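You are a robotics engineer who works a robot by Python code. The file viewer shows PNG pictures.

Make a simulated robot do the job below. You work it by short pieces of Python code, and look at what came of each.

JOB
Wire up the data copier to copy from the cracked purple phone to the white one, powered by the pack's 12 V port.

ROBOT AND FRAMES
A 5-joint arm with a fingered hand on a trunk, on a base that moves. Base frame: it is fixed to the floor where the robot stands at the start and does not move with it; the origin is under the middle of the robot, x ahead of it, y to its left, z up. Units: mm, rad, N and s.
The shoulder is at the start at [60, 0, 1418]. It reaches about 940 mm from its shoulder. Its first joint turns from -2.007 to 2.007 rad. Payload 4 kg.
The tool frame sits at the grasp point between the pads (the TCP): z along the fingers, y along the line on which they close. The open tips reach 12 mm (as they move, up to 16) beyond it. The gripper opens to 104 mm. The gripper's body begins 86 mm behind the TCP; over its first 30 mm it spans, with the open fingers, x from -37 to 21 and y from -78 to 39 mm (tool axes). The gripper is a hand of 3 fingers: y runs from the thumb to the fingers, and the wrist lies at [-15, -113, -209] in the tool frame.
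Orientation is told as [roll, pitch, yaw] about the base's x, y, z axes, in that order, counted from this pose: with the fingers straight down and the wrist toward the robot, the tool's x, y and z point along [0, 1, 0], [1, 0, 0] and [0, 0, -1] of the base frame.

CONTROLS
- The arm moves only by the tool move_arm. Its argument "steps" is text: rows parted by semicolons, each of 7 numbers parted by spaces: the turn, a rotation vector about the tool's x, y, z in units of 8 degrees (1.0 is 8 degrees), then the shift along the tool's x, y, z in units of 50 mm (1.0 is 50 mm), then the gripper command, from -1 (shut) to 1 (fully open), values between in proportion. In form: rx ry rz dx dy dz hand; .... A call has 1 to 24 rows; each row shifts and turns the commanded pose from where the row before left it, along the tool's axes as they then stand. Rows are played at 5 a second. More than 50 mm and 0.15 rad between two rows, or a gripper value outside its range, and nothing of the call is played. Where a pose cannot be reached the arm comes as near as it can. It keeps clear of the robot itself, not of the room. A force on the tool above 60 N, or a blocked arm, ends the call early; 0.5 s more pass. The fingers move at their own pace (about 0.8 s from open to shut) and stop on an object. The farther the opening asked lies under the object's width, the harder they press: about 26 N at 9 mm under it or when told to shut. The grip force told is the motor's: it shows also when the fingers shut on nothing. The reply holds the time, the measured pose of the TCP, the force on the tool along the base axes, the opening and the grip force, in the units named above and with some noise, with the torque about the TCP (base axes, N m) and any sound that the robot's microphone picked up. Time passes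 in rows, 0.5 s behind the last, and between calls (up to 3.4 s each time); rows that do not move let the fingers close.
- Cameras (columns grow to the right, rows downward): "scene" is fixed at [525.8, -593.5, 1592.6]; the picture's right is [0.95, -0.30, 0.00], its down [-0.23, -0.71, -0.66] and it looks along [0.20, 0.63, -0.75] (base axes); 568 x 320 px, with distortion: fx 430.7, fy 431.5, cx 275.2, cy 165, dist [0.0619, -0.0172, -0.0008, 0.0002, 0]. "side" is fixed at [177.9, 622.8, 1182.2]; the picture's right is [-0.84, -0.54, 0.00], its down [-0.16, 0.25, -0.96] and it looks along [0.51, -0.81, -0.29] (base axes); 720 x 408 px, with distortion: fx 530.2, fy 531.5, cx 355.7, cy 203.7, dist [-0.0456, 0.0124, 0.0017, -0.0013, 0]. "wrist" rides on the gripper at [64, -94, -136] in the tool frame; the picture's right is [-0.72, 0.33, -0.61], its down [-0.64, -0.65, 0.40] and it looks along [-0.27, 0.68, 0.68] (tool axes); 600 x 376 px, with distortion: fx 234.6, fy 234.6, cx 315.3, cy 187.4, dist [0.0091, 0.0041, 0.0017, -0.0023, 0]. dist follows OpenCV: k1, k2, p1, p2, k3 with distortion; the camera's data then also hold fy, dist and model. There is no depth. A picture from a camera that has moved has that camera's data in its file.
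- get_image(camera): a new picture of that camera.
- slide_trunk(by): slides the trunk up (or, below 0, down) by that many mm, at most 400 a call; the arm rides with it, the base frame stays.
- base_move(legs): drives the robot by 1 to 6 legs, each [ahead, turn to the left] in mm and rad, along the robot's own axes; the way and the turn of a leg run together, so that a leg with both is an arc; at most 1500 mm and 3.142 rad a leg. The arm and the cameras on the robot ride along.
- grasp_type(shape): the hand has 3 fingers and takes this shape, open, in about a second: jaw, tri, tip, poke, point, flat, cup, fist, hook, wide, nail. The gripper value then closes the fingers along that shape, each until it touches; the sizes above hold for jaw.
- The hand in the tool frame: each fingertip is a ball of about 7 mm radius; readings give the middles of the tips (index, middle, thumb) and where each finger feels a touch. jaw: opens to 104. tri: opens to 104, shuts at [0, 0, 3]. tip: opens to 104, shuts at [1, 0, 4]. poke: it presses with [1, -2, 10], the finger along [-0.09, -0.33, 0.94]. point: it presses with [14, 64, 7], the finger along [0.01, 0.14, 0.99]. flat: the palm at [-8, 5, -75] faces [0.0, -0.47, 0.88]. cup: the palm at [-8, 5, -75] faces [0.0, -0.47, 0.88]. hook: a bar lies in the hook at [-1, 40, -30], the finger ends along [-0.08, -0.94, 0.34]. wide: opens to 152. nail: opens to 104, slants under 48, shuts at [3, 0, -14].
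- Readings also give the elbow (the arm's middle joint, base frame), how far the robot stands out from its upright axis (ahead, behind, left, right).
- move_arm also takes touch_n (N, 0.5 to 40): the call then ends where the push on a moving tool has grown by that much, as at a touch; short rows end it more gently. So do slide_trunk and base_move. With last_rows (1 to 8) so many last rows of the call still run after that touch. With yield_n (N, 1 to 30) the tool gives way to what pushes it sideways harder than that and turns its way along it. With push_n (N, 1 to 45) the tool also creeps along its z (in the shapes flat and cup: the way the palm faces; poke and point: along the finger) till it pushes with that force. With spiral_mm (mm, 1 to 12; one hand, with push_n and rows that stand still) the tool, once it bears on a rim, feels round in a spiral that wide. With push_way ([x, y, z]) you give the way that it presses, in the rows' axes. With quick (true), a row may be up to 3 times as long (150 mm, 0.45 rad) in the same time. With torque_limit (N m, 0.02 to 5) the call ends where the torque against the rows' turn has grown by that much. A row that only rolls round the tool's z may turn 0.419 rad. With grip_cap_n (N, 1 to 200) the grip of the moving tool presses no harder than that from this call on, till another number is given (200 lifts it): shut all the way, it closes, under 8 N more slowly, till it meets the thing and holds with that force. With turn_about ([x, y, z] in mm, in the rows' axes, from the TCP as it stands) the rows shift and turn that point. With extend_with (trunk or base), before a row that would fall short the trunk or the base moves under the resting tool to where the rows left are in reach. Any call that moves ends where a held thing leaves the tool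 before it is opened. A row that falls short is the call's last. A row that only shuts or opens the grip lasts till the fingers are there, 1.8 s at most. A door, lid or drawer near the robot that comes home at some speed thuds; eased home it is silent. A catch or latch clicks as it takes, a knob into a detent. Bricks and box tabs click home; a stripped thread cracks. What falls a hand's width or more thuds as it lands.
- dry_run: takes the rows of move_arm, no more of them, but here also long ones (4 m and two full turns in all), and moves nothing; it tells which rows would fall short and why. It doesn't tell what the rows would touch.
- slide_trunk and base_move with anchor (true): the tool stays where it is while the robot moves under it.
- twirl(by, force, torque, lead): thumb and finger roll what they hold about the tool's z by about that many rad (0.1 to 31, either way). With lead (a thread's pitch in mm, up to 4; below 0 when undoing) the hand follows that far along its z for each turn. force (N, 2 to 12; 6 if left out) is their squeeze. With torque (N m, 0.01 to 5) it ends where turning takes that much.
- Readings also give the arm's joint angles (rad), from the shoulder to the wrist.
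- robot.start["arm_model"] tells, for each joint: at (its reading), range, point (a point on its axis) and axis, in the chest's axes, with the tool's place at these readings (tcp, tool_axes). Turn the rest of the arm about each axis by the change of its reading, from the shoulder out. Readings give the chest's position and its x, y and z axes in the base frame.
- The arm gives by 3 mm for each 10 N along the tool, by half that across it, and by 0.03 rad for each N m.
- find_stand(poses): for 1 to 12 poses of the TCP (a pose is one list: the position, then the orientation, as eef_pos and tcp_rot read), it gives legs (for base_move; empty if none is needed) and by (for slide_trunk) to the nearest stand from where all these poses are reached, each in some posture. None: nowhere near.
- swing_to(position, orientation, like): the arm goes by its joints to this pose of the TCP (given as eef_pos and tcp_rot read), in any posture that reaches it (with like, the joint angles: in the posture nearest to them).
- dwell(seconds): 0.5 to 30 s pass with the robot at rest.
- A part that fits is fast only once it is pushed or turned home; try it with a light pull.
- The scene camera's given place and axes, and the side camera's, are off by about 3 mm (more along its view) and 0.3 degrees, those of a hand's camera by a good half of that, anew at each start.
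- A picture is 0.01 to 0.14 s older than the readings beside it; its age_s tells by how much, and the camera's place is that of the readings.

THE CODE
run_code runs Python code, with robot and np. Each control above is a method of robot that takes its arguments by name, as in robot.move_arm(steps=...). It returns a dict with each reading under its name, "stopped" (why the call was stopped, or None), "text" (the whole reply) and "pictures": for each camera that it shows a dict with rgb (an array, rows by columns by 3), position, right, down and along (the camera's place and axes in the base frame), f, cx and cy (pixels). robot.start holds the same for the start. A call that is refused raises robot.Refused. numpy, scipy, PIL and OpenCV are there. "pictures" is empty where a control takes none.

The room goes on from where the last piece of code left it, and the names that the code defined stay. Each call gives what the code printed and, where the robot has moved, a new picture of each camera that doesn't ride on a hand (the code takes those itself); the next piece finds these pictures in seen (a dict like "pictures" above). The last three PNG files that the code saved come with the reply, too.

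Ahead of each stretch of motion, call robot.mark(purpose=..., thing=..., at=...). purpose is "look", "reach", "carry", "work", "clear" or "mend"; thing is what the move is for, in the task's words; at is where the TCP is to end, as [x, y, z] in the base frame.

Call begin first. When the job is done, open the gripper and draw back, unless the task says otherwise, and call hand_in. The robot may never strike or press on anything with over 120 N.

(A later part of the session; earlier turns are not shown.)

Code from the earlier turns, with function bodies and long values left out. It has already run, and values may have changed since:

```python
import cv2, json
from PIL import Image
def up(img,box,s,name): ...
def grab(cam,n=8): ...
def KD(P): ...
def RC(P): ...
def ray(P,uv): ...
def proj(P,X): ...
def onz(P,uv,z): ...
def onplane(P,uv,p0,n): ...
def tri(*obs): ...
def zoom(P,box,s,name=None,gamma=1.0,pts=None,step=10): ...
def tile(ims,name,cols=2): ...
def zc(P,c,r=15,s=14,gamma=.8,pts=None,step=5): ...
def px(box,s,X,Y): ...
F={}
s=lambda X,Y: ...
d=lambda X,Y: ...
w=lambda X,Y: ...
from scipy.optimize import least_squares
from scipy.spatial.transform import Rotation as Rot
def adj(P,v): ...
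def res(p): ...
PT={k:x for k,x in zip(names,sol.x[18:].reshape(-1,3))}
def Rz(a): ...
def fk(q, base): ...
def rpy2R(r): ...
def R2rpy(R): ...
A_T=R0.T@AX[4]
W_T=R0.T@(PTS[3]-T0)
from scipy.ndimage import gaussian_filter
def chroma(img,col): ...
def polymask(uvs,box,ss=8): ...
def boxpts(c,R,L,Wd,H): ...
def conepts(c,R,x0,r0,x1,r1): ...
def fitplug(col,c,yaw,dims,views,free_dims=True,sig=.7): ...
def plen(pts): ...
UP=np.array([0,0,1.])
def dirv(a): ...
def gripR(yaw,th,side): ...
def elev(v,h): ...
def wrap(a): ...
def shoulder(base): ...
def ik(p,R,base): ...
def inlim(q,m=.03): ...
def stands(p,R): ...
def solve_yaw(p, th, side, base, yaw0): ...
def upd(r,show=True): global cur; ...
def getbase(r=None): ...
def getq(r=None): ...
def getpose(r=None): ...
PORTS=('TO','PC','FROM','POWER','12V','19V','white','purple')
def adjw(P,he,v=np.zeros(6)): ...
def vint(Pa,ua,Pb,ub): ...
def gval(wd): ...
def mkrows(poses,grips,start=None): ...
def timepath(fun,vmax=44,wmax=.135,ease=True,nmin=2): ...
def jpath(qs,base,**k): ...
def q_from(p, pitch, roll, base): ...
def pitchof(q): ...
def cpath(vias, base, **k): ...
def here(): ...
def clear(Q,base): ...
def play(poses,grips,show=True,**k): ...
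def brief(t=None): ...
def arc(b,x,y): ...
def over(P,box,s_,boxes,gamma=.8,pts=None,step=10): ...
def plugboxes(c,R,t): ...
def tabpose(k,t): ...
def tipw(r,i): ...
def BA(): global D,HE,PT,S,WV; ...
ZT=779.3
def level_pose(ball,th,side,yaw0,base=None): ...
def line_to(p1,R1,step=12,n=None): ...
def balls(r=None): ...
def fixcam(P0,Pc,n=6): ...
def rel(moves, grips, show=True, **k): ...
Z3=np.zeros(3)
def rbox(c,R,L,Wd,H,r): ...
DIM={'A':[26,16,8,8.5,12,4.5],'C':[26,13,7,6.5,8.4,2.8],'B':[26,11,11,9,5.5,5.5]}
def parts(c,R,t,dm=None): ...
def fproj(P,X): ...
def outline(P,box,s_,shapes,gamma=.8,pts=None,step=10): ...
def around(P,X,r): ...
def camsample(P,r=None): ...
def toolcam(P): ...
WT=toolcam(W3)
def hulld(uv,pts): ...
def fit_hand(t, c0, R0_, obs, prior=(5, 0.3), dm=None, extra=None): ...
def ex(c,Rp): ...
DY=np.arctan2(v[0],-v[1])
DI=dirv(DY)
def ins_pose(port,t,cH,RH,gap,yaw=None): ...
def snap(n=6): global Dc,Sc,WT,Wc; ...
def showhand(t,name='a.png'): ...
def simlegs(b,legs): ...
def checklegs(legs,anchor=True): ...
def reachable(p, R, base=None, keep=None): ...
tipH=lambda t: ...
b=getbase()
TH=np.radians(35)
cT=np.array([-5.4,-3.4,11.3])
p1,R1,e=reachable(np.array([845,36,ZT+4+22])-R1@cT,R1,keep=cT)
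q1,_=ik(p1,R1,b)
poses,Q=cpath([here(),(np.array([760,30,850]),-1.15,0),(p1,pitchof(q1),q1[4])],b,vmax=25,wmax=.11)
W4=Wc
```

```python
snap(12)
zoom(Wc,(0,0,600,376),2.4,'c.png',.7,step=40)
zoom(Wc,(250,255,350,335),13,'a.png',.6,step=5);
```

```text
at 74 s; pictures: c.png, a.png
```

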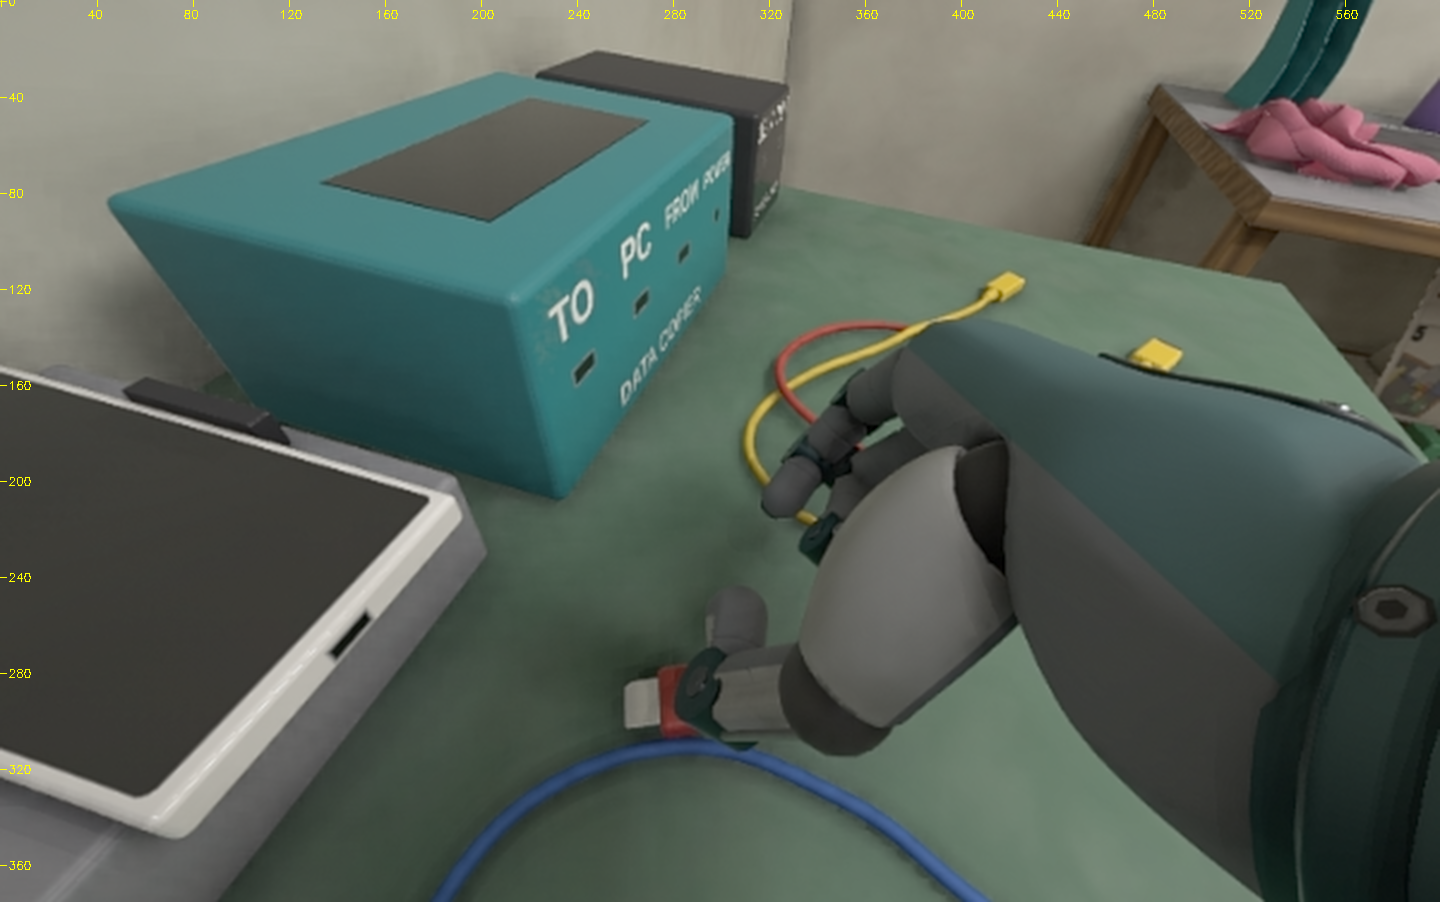

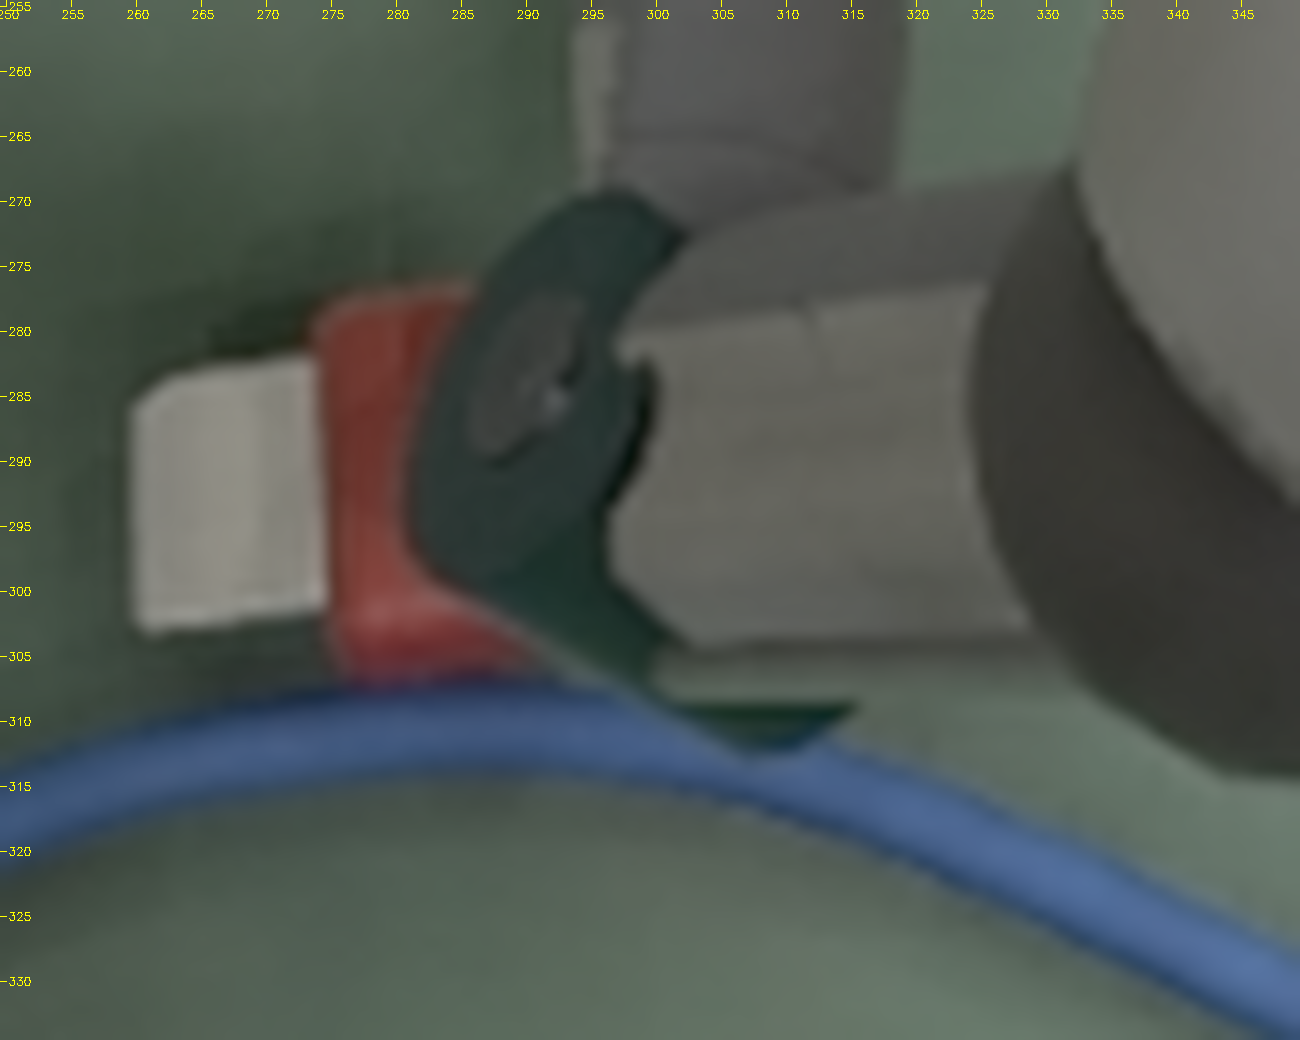

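```python
DIM['A']=[26,16.4,8.2,8.8,12,4.5]
def flat(z): return lambda c,Rp:[(c[2]-z)/.15,Rp[2,0]/.003,Rp[2,1]/.003]
obs=[(Wc,None,0,[(273.7,281),(274.2,290),(274.7,300),(276,306),(277,277.5),(281,276.8),(285,276.3)],.35),
     (Wc,None,1,[(259.7,287),(259.8,294),(260,301),(263,283.3),(267,282.4),(271,281.9)],.35)]
cP,RP=fit_hand('A',np.array([835,65,ZT+4.1]),Rz(.4),obs,prior=(30,.5),extra=flat(ZT+4.1)); yP=np.arctan2(RP[1,0],RP[0,0]); print(cP,np.degrees(yP))
for uv in [(250,318),(265,312.5),(280,310.5),(295,310.8),(310,314),(325,319),(345,329),(375,352),(408,374)]:
    print(RP.T@(onz(Wc,uv,ZT+1.8)-cP))
print('tips',[RP.T@(tipw(cur,i)-cP) for i in(0,2)])
tile([outline(Wc,(250,255,350,335),7,parts(cP,RP,'A'),gamma=.6),outline(Sc,(270,125,360,215),7,parts(cP,RP,'A'),gamma=.6)],'a.png',2)
```

```text
fit [-1.53  1.91  0.01] [-0.   -0.02  9.31] sd [0.14 0.16 0.15] [0.17 0.17 0.77] rms 0.58
[833.47  66.91 783.41] 32.22981774968136
[28.31 12.72 -2.32]
[19.21 10.97 -2.31]
[ 9.86 11.22 -2.31]
[ 0.44 12.82 -2.31]
[-8.8  16.1  -2.31]
[-17.78  20.35  -2.3 ]
[-29.05  27.66  -2.3 ]
[-43.74  41.82  -2.3 ]
[-58.96  54.41  -2.29]
tips [array([-27.25, -50.24,  28.42]), array([ -6.66, -11.24,  28.58])]
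at 74 s; pictures: a.png
```

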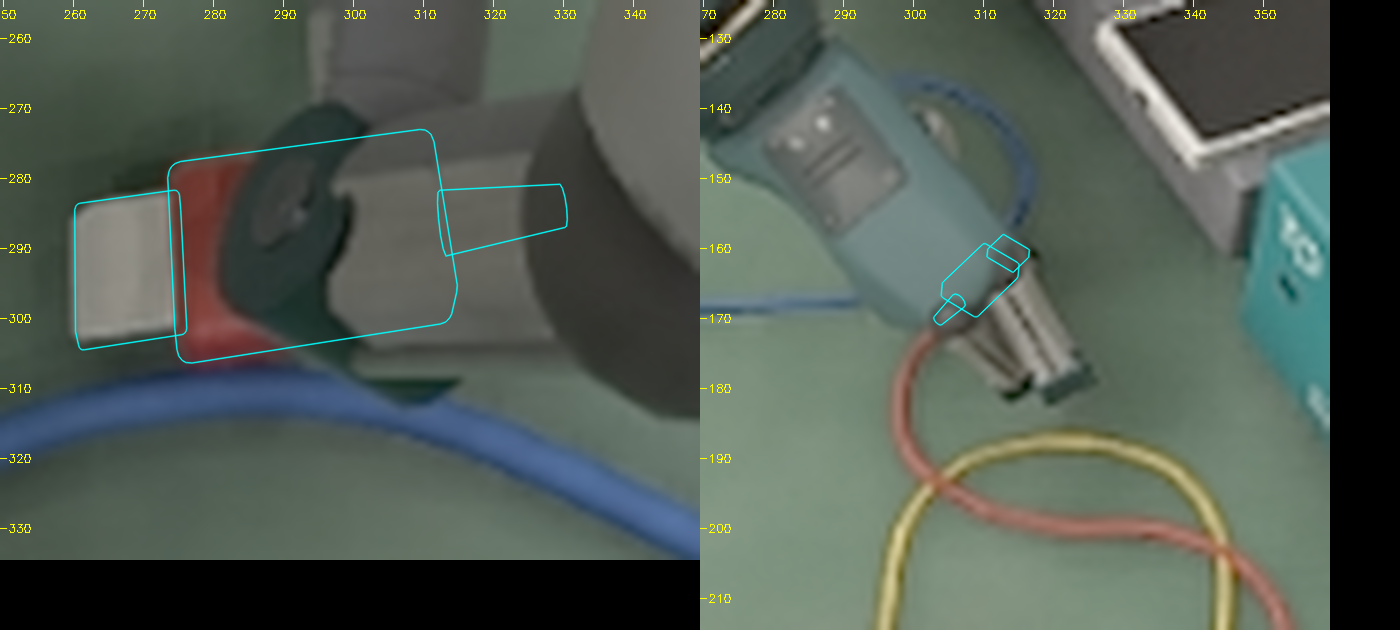

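```python
TIP=np.array([2,0,-14.8]); b=getbase(); TH=np.radians(33)
def ballpose(ball,th,side,yaw0):
    R=gripR(yaw0,th,side); p,R,e=reachable(np.array(ball,float)-R@TIP,R,keep=TIP); return p,R
pa=ballpose([829,59.5,808],TH,-1,DY); pb=ballpose([829,59.5,794],TH,-1,DY); pc=ballpose([844,33,794],TH,-1,DY)
print(clear(np.array([ik(*x,b)[0] for x in(pa,pb,pc)]),b),[np.degrees(np.arctan2(-x[1][0,1],x[1][1,1]))+180 for x in(pa,pc)])
def seg(a,b_,n):
    rv=Rot.from_matrix(a[1].T@b_[1]).as_rotvec(); return [(a[0]+(b_[0]-a[0])*t,a[1]@Rot.from_rotvec(rv*t).as_matrix()) for t in np.arange(1,n+1)/n]
play(seg(getpose(),pa,3)+seg(pa,pb,3)+seg(pb,pc,7),gval(30))
snap(8)
tile([zoom(Wc,(255,185,355,285),7,gamma=.6,pts=proj(Wc,[tipw(cur,0),tipw(cur,2)])),zoom(Sc,(270,125,360,215),7,gamma=.6)],'a.png',2)
```

```text
(38, 'lim', array([0.73, 1.3 , 0.94, 1.68, 2.18])) [np.float64(5.8849922162639245), np.float64(5.362023800568835)]
t 77.3 stop: None pos [851.2, 35.2, 780.0] F [-0.3, 0.6, -0.4] T [-0.01, 0.0, -0.02] open 29.6 grip 0.1 tips [[2.3, 22.0, -14.5], [-9.2, -4.4, -46.9], [1.9, -23.4, -15.1]] q [ 1.22  1.07  1.48 -0.25  0.83] chest [299.0, 522.3, 1092.7]
   joints allow a turn about the tool's z of : [0.0, 0.0]
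   err [ 0.84  1.6  -0.5 ] [ 0.19 -0.16  0.01]
at 77 s; pictures: scene, side, a.png
```

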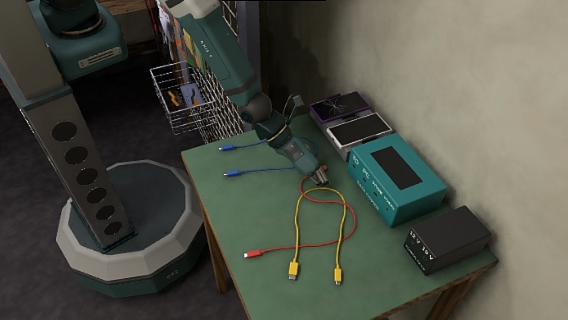

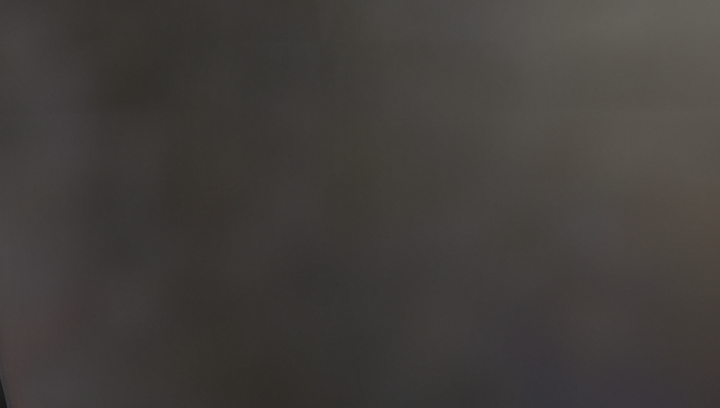

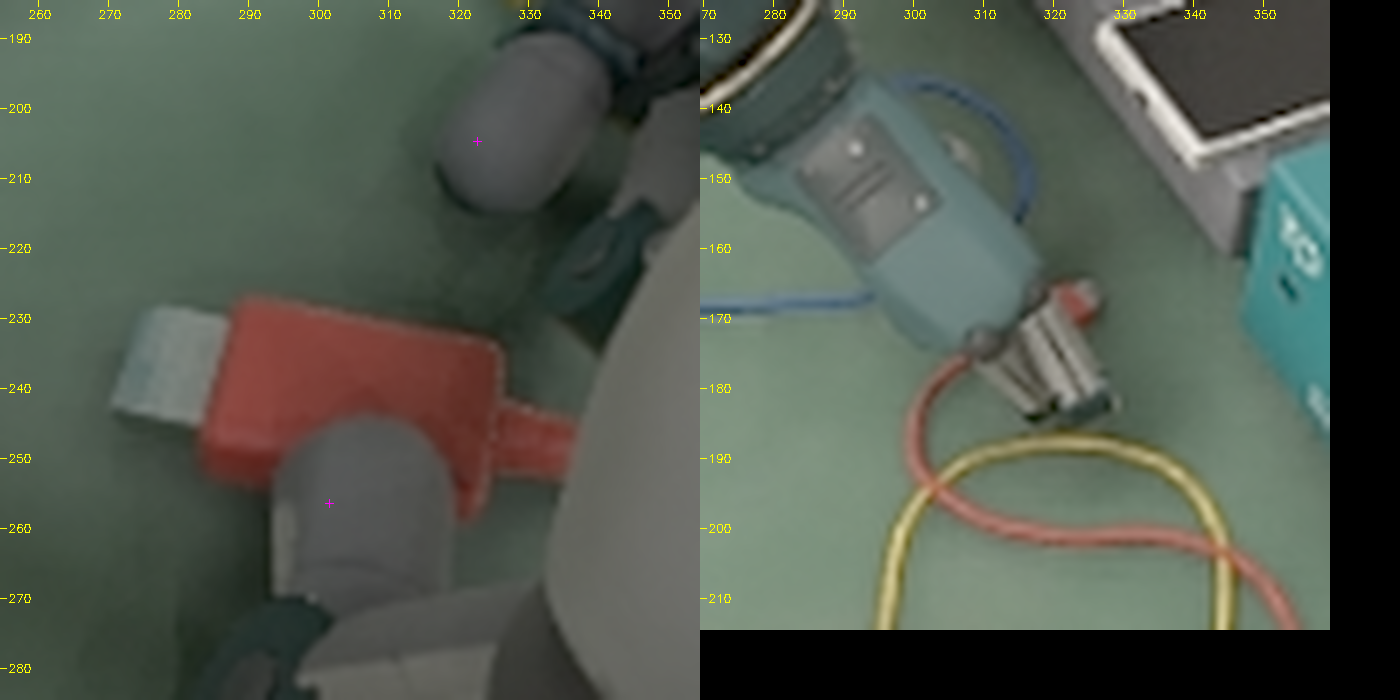

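```python
from scipy.ndimage import map_coordinates
def lin_chroma(img,col):
    r,g,b_=[img[...,i] for i in range(3)]; s_=gaussian_filter(r+g+b_+12,.8)
    return {'b':(b_-(g+r)/2),'r':(r-g),'y':((r+g)/2-b_)}[col]/s_
def auto_body(P,c,R,t,col,reach=3.,T=None):
    if T is not None: c,R=T[0]+T[1]@c,T[1]@R
    body,met,cone=parts(c,R,t); h=cv2.convexHull(fproj(P,body).astype(np.float32))[:,0]; cen=h.mean(0)
    ch=lin_chroma(P['f32'],col); img=P['f32']; out=[]; cu=fproj(P,cone)
    cl=np.r_[0,np.cumsum(np.linalg.norm(np.diff(np.vstack([h,h[:1]]),axis=0),axis=1))]; hh=np.vstack([h,h[:1]])
    for s_ in np.arange(0,cl[-1],1.5):
        at=lambda s:np.array([np.interp(s%cl[-1],cl,hh[:,0]),np.interp(s%cl[-1],cl,hh[:,1])])
        u=at(s_); tg=at(s_+.7)-at(s_-.7); n=np.array([tg[1],-tg[0]])/np.linalg.norm(tg); n*=np.sign(n@(u-cen))
        if hulld(cu,[u+n*1.5])[0]>-2.5: continue
        ts=np.arange(-reach-1.5,reach+1.51,.25); L=u+ts[:,None]*n; v=map_coordinates(ch,[L[:,1],L[:,0]],order=1)
        hi,lo=v[:5].mean(),v[-4:].mean()
        if hi-lo<.12 or lo>(.1 if col=='y' else .04): continue
        o=np.array([map_coordinates(img[...,i],[L[-4:,1],L[-4:,0]],order=1).mean() for i in range(3)])
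        green=(o[1]-o[0])/o.sum()>.035; onmetal=hulld(fproj(P,met),[L[-2]])[0]>1
        if not(green and o.sum()>90 or onmetal): continue
        k=np.where((v[:-1]>=(hi+lo)/2)&(v[1:]<(hi+lo)/2))[0]
        if len(k)!=1: continue
        k=k[0]; out.append(u+n*(ts[k]+.25*(v[k]-(hi+lo)/2)/(v[k]-v[k+1])))
    return out
c1=onz(Wc,(304.5,240),ZT+8)-[0,0,4]; R1=Rz(np.radians(17))
for it in range(2):
    pts=auto_body(Wc,c1,R1,'A','r'); c1,R1=fit_hand('A',c1,R1,[(Wc,None,0,pts,.5)],prior=(30,.5),extra=flat(ZT+4.1))
print(len(pts),c1,np.degrees(np.arctan2(R1[1,0],R1[0,0])))
# same camera pose for the tips
def campose(P):
    Rt=RC(P).T@RC(WT); return P['position']-Rt@WT['position'],Rt
p,R=campose(Wc); print(p,getpose()[0],[R1.T@(p+R@np.array(cur['fingertips'][i])-c1) for i in(0,2)])
Image.fromarray(outline(Wc,(260,205,345,275),14,parts(c1,R1,'A'),gamma=.6,pts=pts)).save('a.png')
```

```text
fit [ 0.21 -0.48  0.1 ] [-0.    0.   -1.32] sd [0.12 0.21 0.15] [0.17 0.17 1.2 ] rms 0.35
fit [-0.02 -0.07 -0.  ] [0.   0.   0.48] sd [0.12 0.21 0.15] [0.17 0.17 1.23] rms 0.24
23 [847.35  42.36 783.4 ] 16.158735479230703
[849.43  34.56 780.14] [851.2  35.2 780. ] [array([-10.16, -28.57,  10.15]), array([-2.35, 16.16, 10.43])]
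at 77 s; pictures: a.png
```

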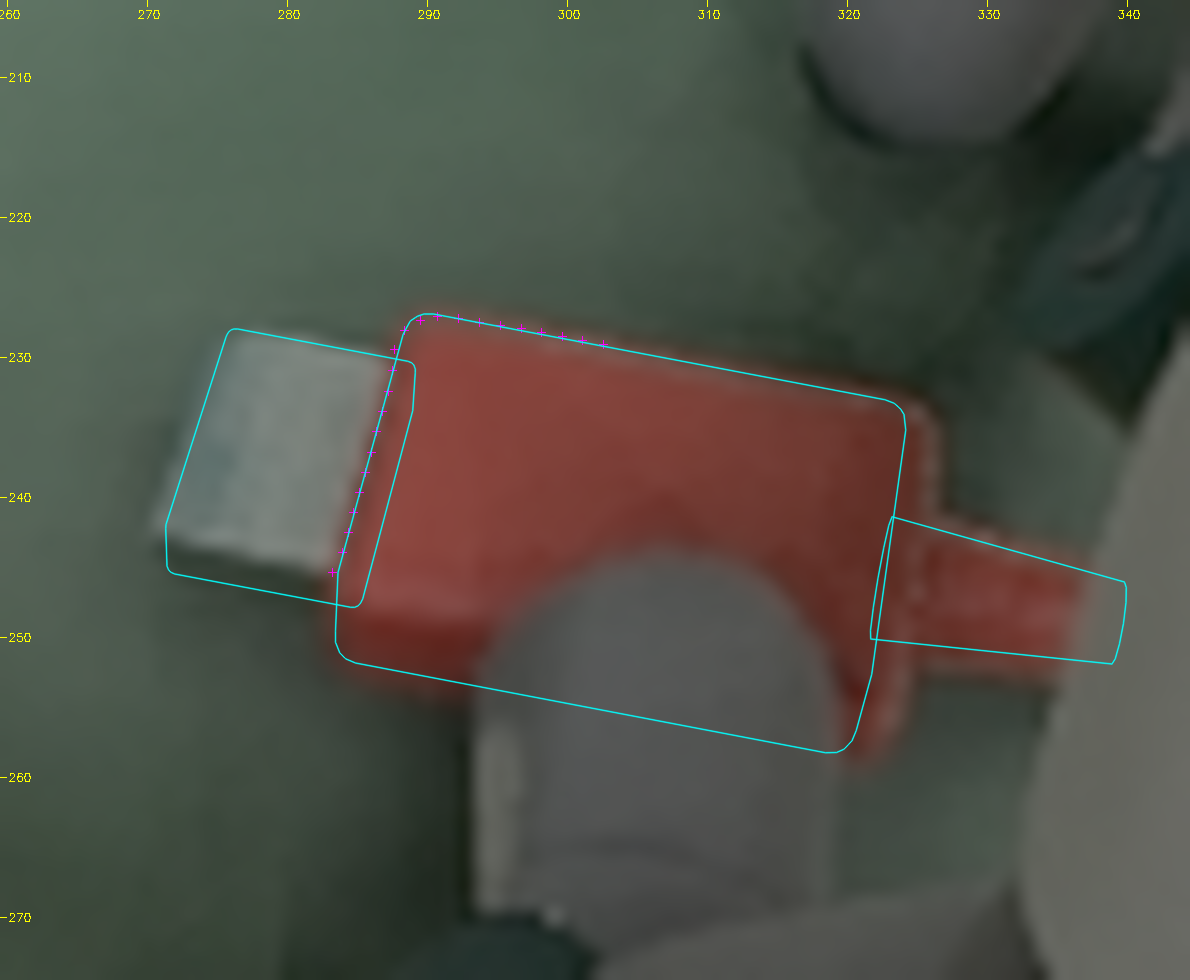

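```python
DIM['A']=[27.6,17,8.2,8.8,12.3,4.5]
rel([-2*UP+1*DI,Z3,Z3,Z3],gval(30),push_n=3,push_way=-UP)
rel([Z3,Z3,Z3,Z3],-1,push_n=3,push_way=-UP,grip_cap_n=5)
snap(8)
tile([zoom(Wc,(260,190,350,280),7,gamma=.6,pts=fproj(WT,np.array(cur['fingertips'])[[0,2]])),zoom(Sc,(295,145,340,190),14,gamma=.6)],'a.png',2)
```

```text
t 78.6 stop: None pos [852.9, 35.3, 776.0] F [-1.7, -1.1, 1.6] T [0.09, 0.0, 0.05] open 30.2 grip 0.0 tips [[2.3, 22.0, -14.5], [-9.2, -4.4, -46.9], [1.9, -23.4, -15.1]] q [ 1.22  1.09  1.47 -0.25  0.83] chest [298.7, 522.4, 1092.8]
   mean force : [-0.48, 0.15, 1.4]
   joints allow a turn about the tool's z of : [0.0, 0.0]
t 80.8 stop: None pos [851.8, 33.9, 775.1] F [-0.2, 2.5, 4.0] T [-0.06, -0.02, 0.0] open 9.8 grip 4.5 tips [[2.9, 10.1, -13.0], [-9.5, -3.4, -53.5], [3.1, -17.8, -14.1]] q [ 1.22  1.08  1.48 -0.26  0.83] chest [298.8, 522.8, 1092.8]
   mean force : [-0.56, 2.22, 3.67]
   touch : [[-0.2, 5.0, -8.6], None, [2.0, -12.9, -10.4]]
   joints allow a turn about the tool's z of : [0.0, 0.0]
at 81 s; pictures: scene, side, a.png
```

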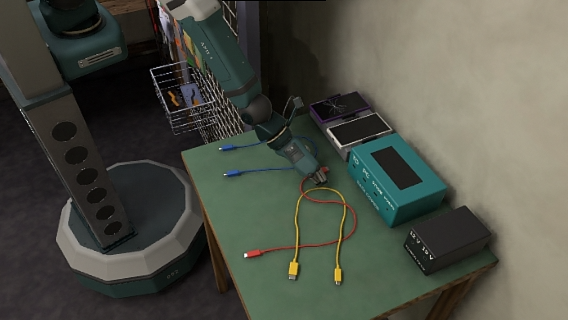

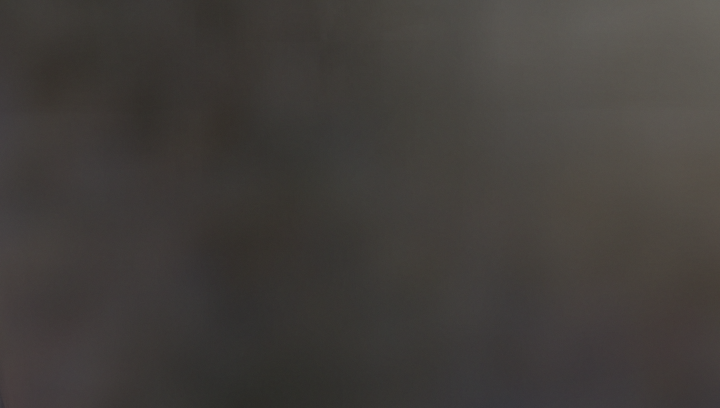

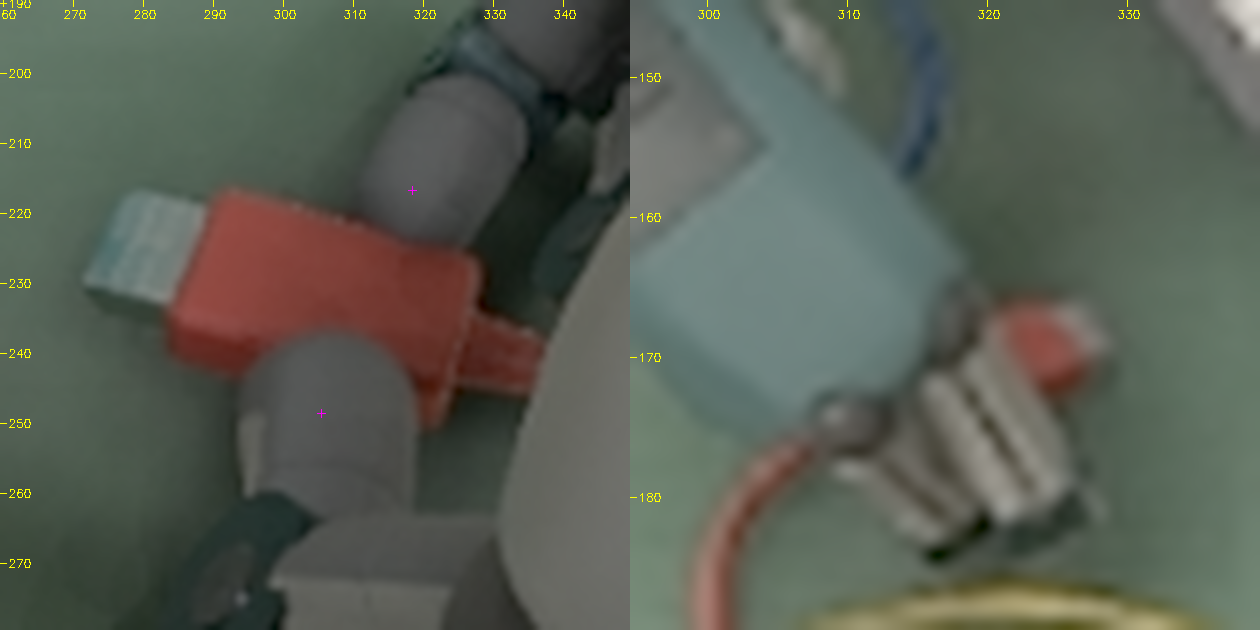

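```python
robot.mark(purpose='carry',thing='red cable, A plug',at=[905,-4,820])
WTa=WT; tipsa=np.array(cur['fingertips'])
rel([4*UP,8*UP,8*UP,10*UP,11*UP],-1)
snap(12)
tile([zoom(WT,(260,190,350,280),7,gamma=.6,pts=fproj(WT,np.array(cur['fingertips'])[[0,2]])),zoom(Sc,(295,135,340,180),14,gamma=.6)],'a.png',2)
```

```text
t 82.2 stop: None pos [850.0, 33.7, 814.2] F [-0.2, 0.3, 0.5] T [0.02, 0.06, -0.03] open 10.4 grip 2.8 tips [[3.3, 10.1, -12.0], [-9.5, -3.4, -53.5], [2.7, -17.9, -15.1]] q [ 1.22  0.99  1.52 -0.21  0.83] chest [298.9, 522.5, 1092.7]
   touch : [[1.8, 4.6, -12.0], None, [3.3, -12.2, -11.1]]
   joints allow a turn about the tool's z of : [0.0, 0.0]
at 82 s; pictures: scene, side, a.png
```

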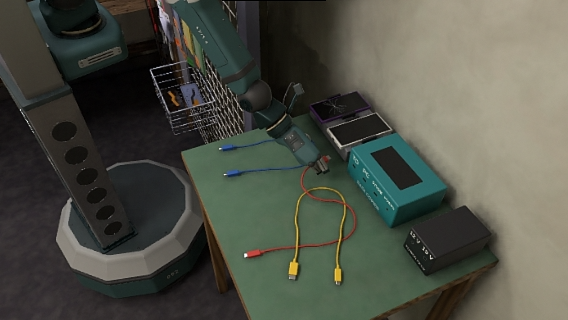

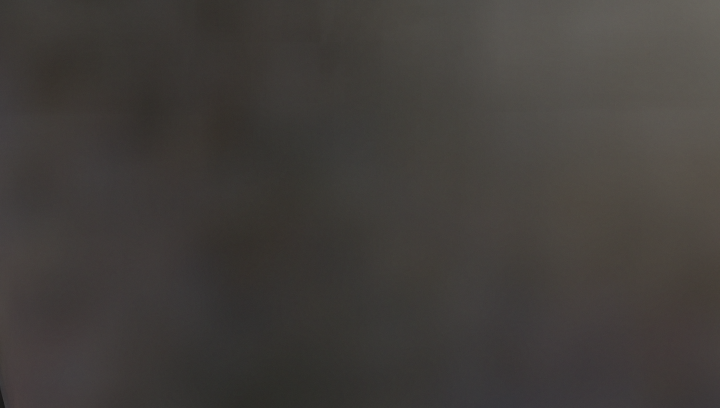

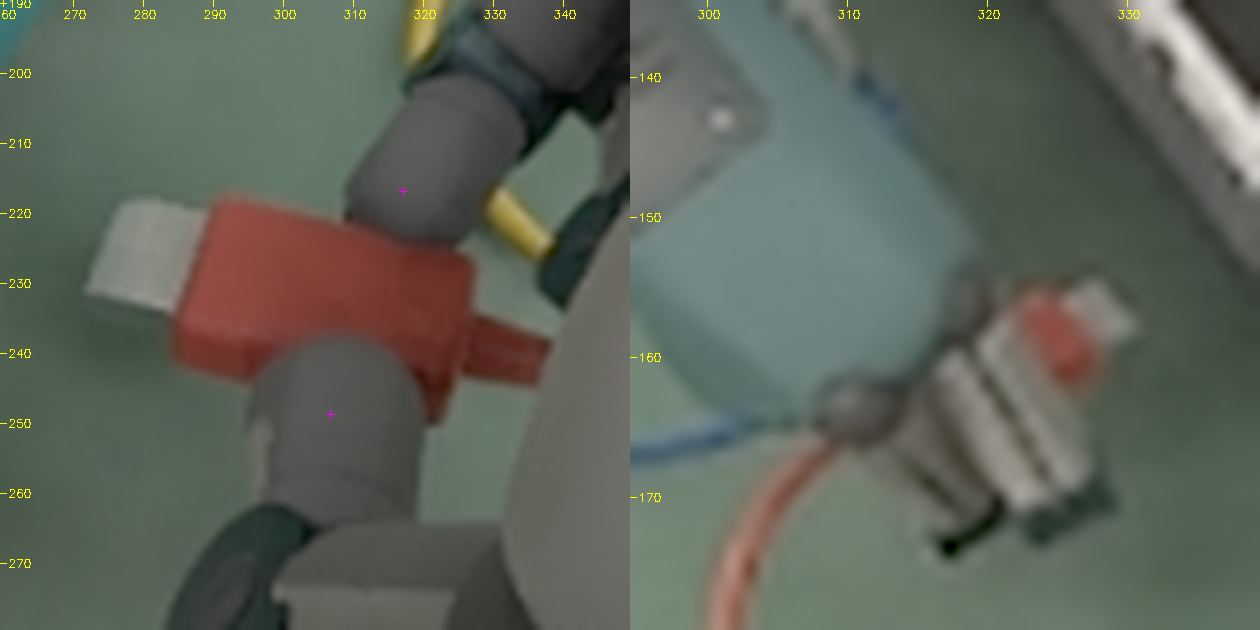

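```python
def auto_body(P,c,R,t,col,reach=3.,T=None,anybg=False):
    if T is not None: c,R=T[0]+T[1]@c,T[1]@R
    body,met,cone=parts(c,R,t); h=cv2.convexHull(fproj(P,body).astype(np.float32))[:,0]; cen=h.mean(0)
    ch=lin_chroma(P['f32'],col); img=P['f32']; out=[]; cu=fproj(P,cone)
    cl=np.r_[0,np.cumsum(np.linalg.norm(np.diff(np.vstack([h,h[:1]]),axis=0),axis=1))]; hh=np.vstack([h,h[:1]])
    for s_ in np.arange(0,cl[-1],1.5):
        at=lambda s:np.array([np.interp(s%cl[-1],cl,hh[:,0]),np.interp(s%cl[-1],cl,hh[:,1])])
        u=at(s_); tg=at(s_+.7)-at(s_-.7); n=np.array([tg[1],-tg[0]])/np.linalg.norm(tg); n*=np.sign(n@(u-cen))
        if hulld(cu,[u+n*1.5])[0]>-2.5: continue
        ts=np.arange(-reach-1.5,reach+1.51,.25); L=u+ts[:,None]*n; v=map_coordinates(ch,[L[:,1],L[:,0]],order=1)
        hi,lo=v[:5].mean(),v[-4:].mean()
        if hi-lo<.12 or lo>(.1 if col=='y' else .04): continue
        o=np.array([map_coordinates(img[...,i],[L[-4:,1],L[-4:,0]],order=1).mean() for i in range(3)])
        green=(o[1]-o[0])/o.sum()>.03; onmetal=hulld(fproj(P,met),[L[-2]])[0]>1
        if not(green and o.sum()>40 or onmetal): continue
        k=np.where((v[:-1]>=(hi+lo)/2)&(v[1:]<(hi+lo)/2))[0]
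        if len(k)!=1: continue
        k=k[0]; out.append(u+n*(ts[k]+.25*(v[k]-(hi+lo)/2)/(v[k]-v[k+1])))
    return out
p,R=getpose(); upT=R.T@UP
def levelT(upT,sg=.01): return lambda c,Rp:[Rp[:,0]@upT/sg,Rp[:,1]@upT/sg]
mid=tipsa[[0,2]].mean(0)
cA=mid-4*upT+3*(R.T@DI); RA=R.T@Rz(np.radians(13))
for it in range(3):
    pts=auto_body(WTa,cA,RA,'A','r'); cA,RA=fit_hand('A',cA,RA,[(WTa,None,0,pts,.5)],prior=(4,.3),extra=levelT(upT))
print(cA,np.degrees(Rot.from_matrix(R@RA).as_euler('ZYX')),[RA.T@(t-cA) for t in tipsa[[0,2]]])
cH,RH=cA,RA
for it in range(2):
    pts2=auto_body(WT,cH,RH,'A','r'); cH,RH=fit_hand('A',cA,RA,[(WT,None,0,pts2,.5)],prior=(.8,.06))
print(cH,np.degrees(Rot.from_matrix(R@RH).as_euler('ZYX')))
pc,Rc=campose(Wc)
tile([outline(WTa,(265,205,345,260),8,parts(cA,RA,'A'),gamma=.6,pts=pts),outline(WT,(265,205,345,260),8,parts(cH,RH,'A'),gamma=.6,pts=pts2),outline(Sc,(305,145,340,172),16,parts(pc+Rc@cH,Rc@RH,'A'),gamma=.6)],'a.png',2)
W5=Wc; ks=['TO','PC','FROM','POWER','white']
tile([zoom(W5,around(W5,PT[k],14),14,gamma=.7,pts=fproj(W5,PT[k][None]),step=5) for k in ks],'b.png',3)
```

```text
fit [ 0.94 -0.35  0.23] [ 0.16  0.17 -2.29] sd [0.28 0.49 0.72] [0.56 0.56 0.74] rms 0.39
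fit [-0.12  0.25  0.4 ] [ 0.04  0.08 -0.27] sd [0.29 0.5  0.76] [0.57 0.55 0.69] rms 0.59
fit [ 0.11 -0.18 -0.3 ] [-0.01  0.06  0.17] sd [0.31 0.53 0.82] [0.57 0.55 0.7 ] rms 0.57
[ 4.25 -4.19 -8.23] [10.61  0.32  0.19] [array([ -5.1 , -13.87,   3.26]), array([-2.88, 13.95,  4.23])]
fit [-0.66  0.56  1.1 ] [ 8.65 -2.64  3.73] sd [0.21 0.32 0.47] [1.54 1.15 0.79] rms 0.75
fit [-0.72  0.9   1.37] [ 8.58 -0.83  3.75] sd [0.22 0.32 0.47] [1.56 1.27 0.83] rms 0.82
[ 3.53 -3.3  -6.86] [14.28 -0.8   8.76]
at 82 s; pictures: a.png, b.png
```

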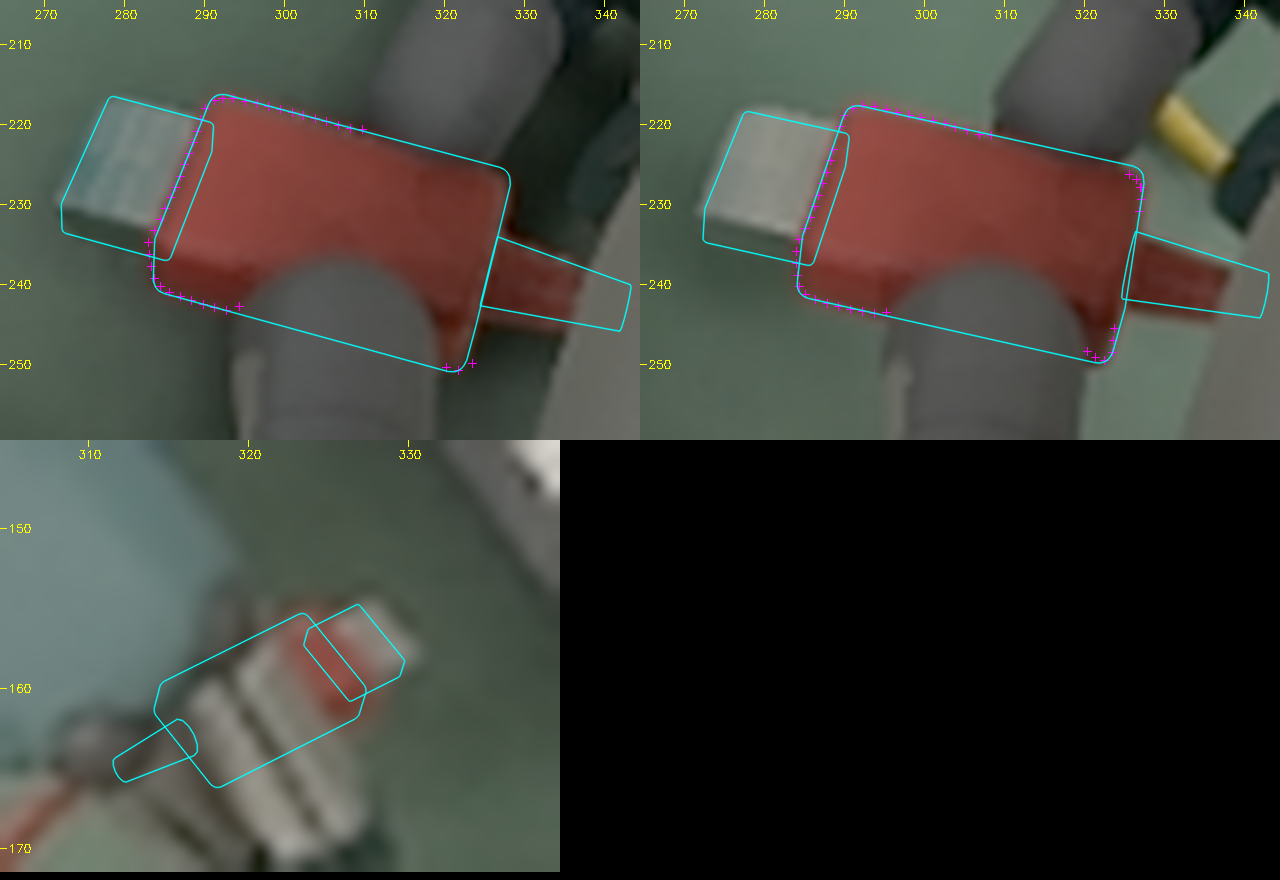

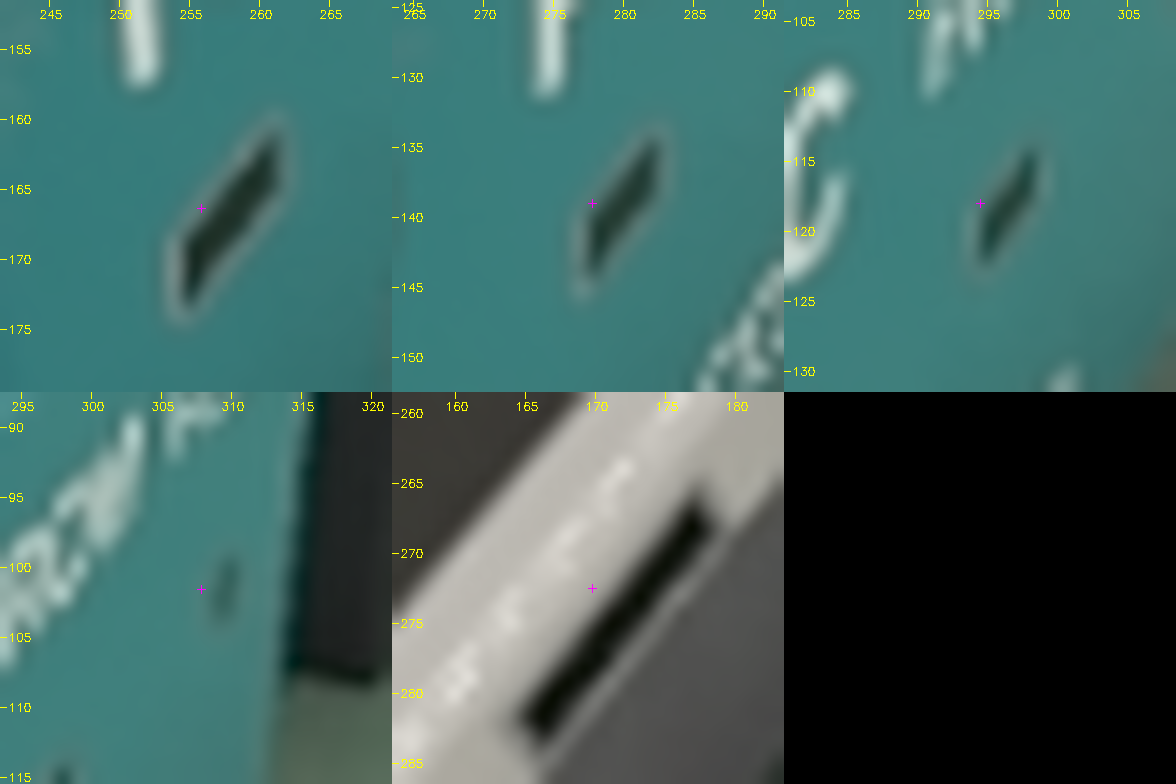

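```python
def darkc(P,uv,r=7):
    x0,y0=int(round(uv[0]))-r,int(round(uv[1]))-r; g=P['f32'][y0:y0+2*r+1,x0:x0+2*r+1].mean(2)
    bg=np.median(g); m=np.clip((bg+g.min())/2+.25*(bg-g.min())-g,0,None); yy,xx=np.mgrid[:2*r+1,:2*r+1]
    return (x0+(m*xx).sum()/m.sum(),y0+(m*yy).sum()/m.sum())
for k,uv in {'TO':(257.8,167.3),'PC':(279.8,139.5),'FROM':(296.5,118.3),'POWER':(309.3,101.7)}.items():
    u=darkc(W5,uv,7 if k!='POWER' else 3); print(k,np.round(u,2)); F[k].append((W5['raw'],u))
F['white'].append((W5['raw'],(171.4,274.9)))
BA()
for k in PORTS: print(k,PT[k],[(proj(WV[id(P)],PT[k])[0]-uv).round(1).tolist() for P,uv in F[k]])
print(PT['copBL'],PT['rA'],PT['rC'])
WT=toolcam(W5['raw']); WTa=toolcam(WTa)
cA,RA=fit_hand('A',cA,RA,[(WTa,None,0,pts,.5)],prior=(4,.3),extra=levelT(upT)); print(cA,np.degrees(Rot.from_matrix(R@RA).as_euler('ZYX')))
cH,RH=fit_hand('A',cA,RA,[(WT,None,0,pts2,.7)],prior=(.5,.04)); print(cH,np.degrees(Rot.from_matrix(R@RH).as_euler('ZYX')))
def aim(port,t,gap,wts=(1,3,3),yaw=None,off=Z3,base=None):
    # 5-joint pose that puts the plug's tip on the port's axis with the least weighted tilt (roll,pitch,yaw)
    base=base or getbase(); Rp=Rz(DY if yaw is None else yaw); X=PT[port]+off-gap*Rp[:,0]; tp=tipH(t)
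    def pose(x): R=Rp@Rot.from_euler('xyz',x).as_matrix()@RH.T; return X-R@tp,R
    def f(x):
        p,R=pose(x); v=p+R@W_T-shoulder(base); n=np.cross(UP,v); return np.r_[x/np.array(wts),100*(R@A_T)@n/np.linalg.norm(n)]
    x=least_squares(f,np.zeros(3)).x; return (*pose(x),np.degrees(x))
p1,R1,e=aim('TO','A',8); q1,_=ik(p1,R1,getbase()); print(p1,e,q1,clear(q1[None],getbase()))
```

```text
TO [257.78 167.21]
PC [279.88 139.32]
FROM [296.48 118.36]
POWER [309.63 101.67]
cost 30.376999868593956 HE [ 0.11 -0.75  2.35] [-0.01 -0.1   0.2 ] S [ 2.04 -0.15  0.62] [ 0.19 -0.06 -0.24] D [ 2.16 -2.69 -0.32] [ 0.28  0.23 -0.3 ]
[([-0.2, -0.2, 0.3], [0.03, -0.05, -0.01]), ([-0.4, 0.1, -0.2], [-0.0, 0.01, 0.0]), ([0.5, -0.3, -0.4], [0.02, -0.01, 0.04]), ([-0.1, 0.3, 0.2], [0.0, -0.0, -0.03])]
known [[0.3, 0.2], [1.1, -0.3], [0.1, -0.4], [0.6, 0.6]]
TO [915.5   -1.71 824.22] [[0.0, -0.0], [0.1, 0.0], [-0.0, -0.2], [-0.0, 0.0], [0.0, -0.1]]
PC [920.61 -47.39 824.23] [[0.1, 0.0], [0.2, 0.0], [0.0, -0.1], [-0.1, 0.0], [-0.1, 0.1]]
FROM [925.82 -93.03 824.22] [[-0.0, 0.0], [0.1, 0.0], [-0.0, -0.0], [-0.0, 0.0], [-0.0, -0.0]]
POWER [ 930.89 -138.66  824.23] [[0.0, 0.0], [0.0, -0.0], [0.0, -0.0], [-0.0, 0.0], [-0.0, 0.1]]
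12V [ 940.91 -228.78  823.58] [[0.0, 0.0], [0.1, 0.1], [-0.0, -0.3], [0.2, -0.0]]
19V [ 945.5  -268.87  823.63] [[0.0, -0.0], [0.0, -0.0], [-0.1, 0.2]]
white [904.31  98.68 824.43] [[-0.1, 0.1], [-0.1, -0.0], [0.0, -0.2], [0.0, -0.0]]
purple [893.7  196.95 824.44] [[-0.0, 0.0], [0.0, -0.0]]
[913.9   22.66 781.48] [651.42 -45.08 787.92] [ 628.72 -131.95  786.36]
fit [0.39 0.58 0.59] [0.01 0.   0.04] sd [0.31 0.53 0.82] [0.57 0.55 0.7 ] rms 0.57
[ 4.64 -3.62 -7.64] [10.65  0.32  0.2 ]
fit [-0.43  0.37  0.63] [5.45 0.79 2.75] sd [0.18 0.25 0.36] [1.68 1.47 0.95] rms 0.77
[ 4.21 -3.24 -7.02] [13.44  0.97  5.68]
[886.82 -11.2  814.97] [ 0.26 -3.6   5.85] [ 1.23  1.13  1.3  -0.25  0.86] (44, 'lim', array([0.73, 1.44, 1.26, 1.76, 2.14]))
at 82 s; pictures: none, as the robot has not moved
```

```python
p0=getpose(); pm=(p1-12*DI,R1)
poses=seg(p0,(p0[0]*.45+pm[0]*.55+[0,-4,0],R1),2)+[pm,(p1-5*DI,R1),(p1,R1)]
poses=[reachable(*x,keep=tipH('A'))[:2] for x in poses]
play(poses,-1)
def portrect(X,t,yaw=None):
    w_,h=DIM[t][4]+.8,DIM[t][5]+.8; Rp=Rz(DY if yaw is None else yaw); return np.array([X+Rp@[0,a*w_/2,e*h/2] for a in(-1,1) for e in(-1,1)])
def look_ins(port,t,col,refit=True,yaw=None,pr=(.4,.03),portuv=None):
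    global cH,RH
    snap(14); pts=[]
    if refit:
        pts=auto_body(WT,cH,RH,t,col)
        if len(pts)>6: cH,RH=fit_hand(t,cH,RH,[(WT,None,0,pts,.7)],prior=pr)
    pc,Rc=campose(Wc); pe,Re=getpose(); p=(pc+pe)/2; Rp=Rz(DY if yaw is None else yaw)
    Xt=Re.T@(PT[port]-p)  # port in the tool frame
    if portuv is not None:
        u=darkc(WT,fproj(WT,Xt[None])[0],portuv) if np.isscalar(portuv) else portuv
        o,d_=ray(WT,u); Xt=o+d_*((Xt-o)@d_)
    err=Rp.T@Re@(tipH(t)-Xt); print('tip rel. port (along,left,up)',err,'plug ypr',np.degrees(Rot.from_matrix(Rp.T@Re@RH).as_euler('ZYX')))
    pr_=(portrect(Z3,t,yaw)@Re)+Xt; pa=parts(cH,RH,t); cen=(tipH(t)*2+Xt+cH)/4
    tile([outline(WT,around(WT,cen,35),9,list(pa)+[pr_],gamma=.6,pts=pts),zoom(WT,around(WT,cen,35),9,gamma=.6),outline(Sc,around(Sc,PT[port]-10*DI,20),15,[X@Re.T+p for X in pa]+[portrect(PT[port],t,yaw)],gamma=.6),zoom(Sc,around(Sc,PT[port]-10*DI,20),15,gamma=.6)],'a.png',2)
    return err
err=look_ins('TO','A','r',portuv=7)
```

```text
t 83.4 stop: None pos [888.5, -9.9, 816.1] F [-0.3, 0.2, -0.1] T [-0.02, 0.04, 0.01] open 10.4 grip 2.8 tips [[3.3, 10.1, -12.0], [-9.5, -3.4, -53.5], [2.7, -17.9, -15.1]] q [ 1.23  1.12  1.31 -0.24  0.86] chest [299.1, 522.3, 1092.7]
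   touch : [[2.1, 4.7, -11.9], None, [1.9, -12.0, -11.3]]
   joints allow a turn about the tool's z of : [0.0, 0.0]
   err [1.68 1.3  1.13] [0.27 0.12 0.13]
fit [0.08 0.25 0.24] [1.11 0.15 0.8 ] sd [0.16 0.22 0.3 ] [1.39 1.25 0.89] rms 0.73
tip rel. port (along,left,up) [-5.91  1.02  0.81] plug ypr [ 6.76 -3.41  1.61]
at 83 s; pictures: scene, side, a.png
```

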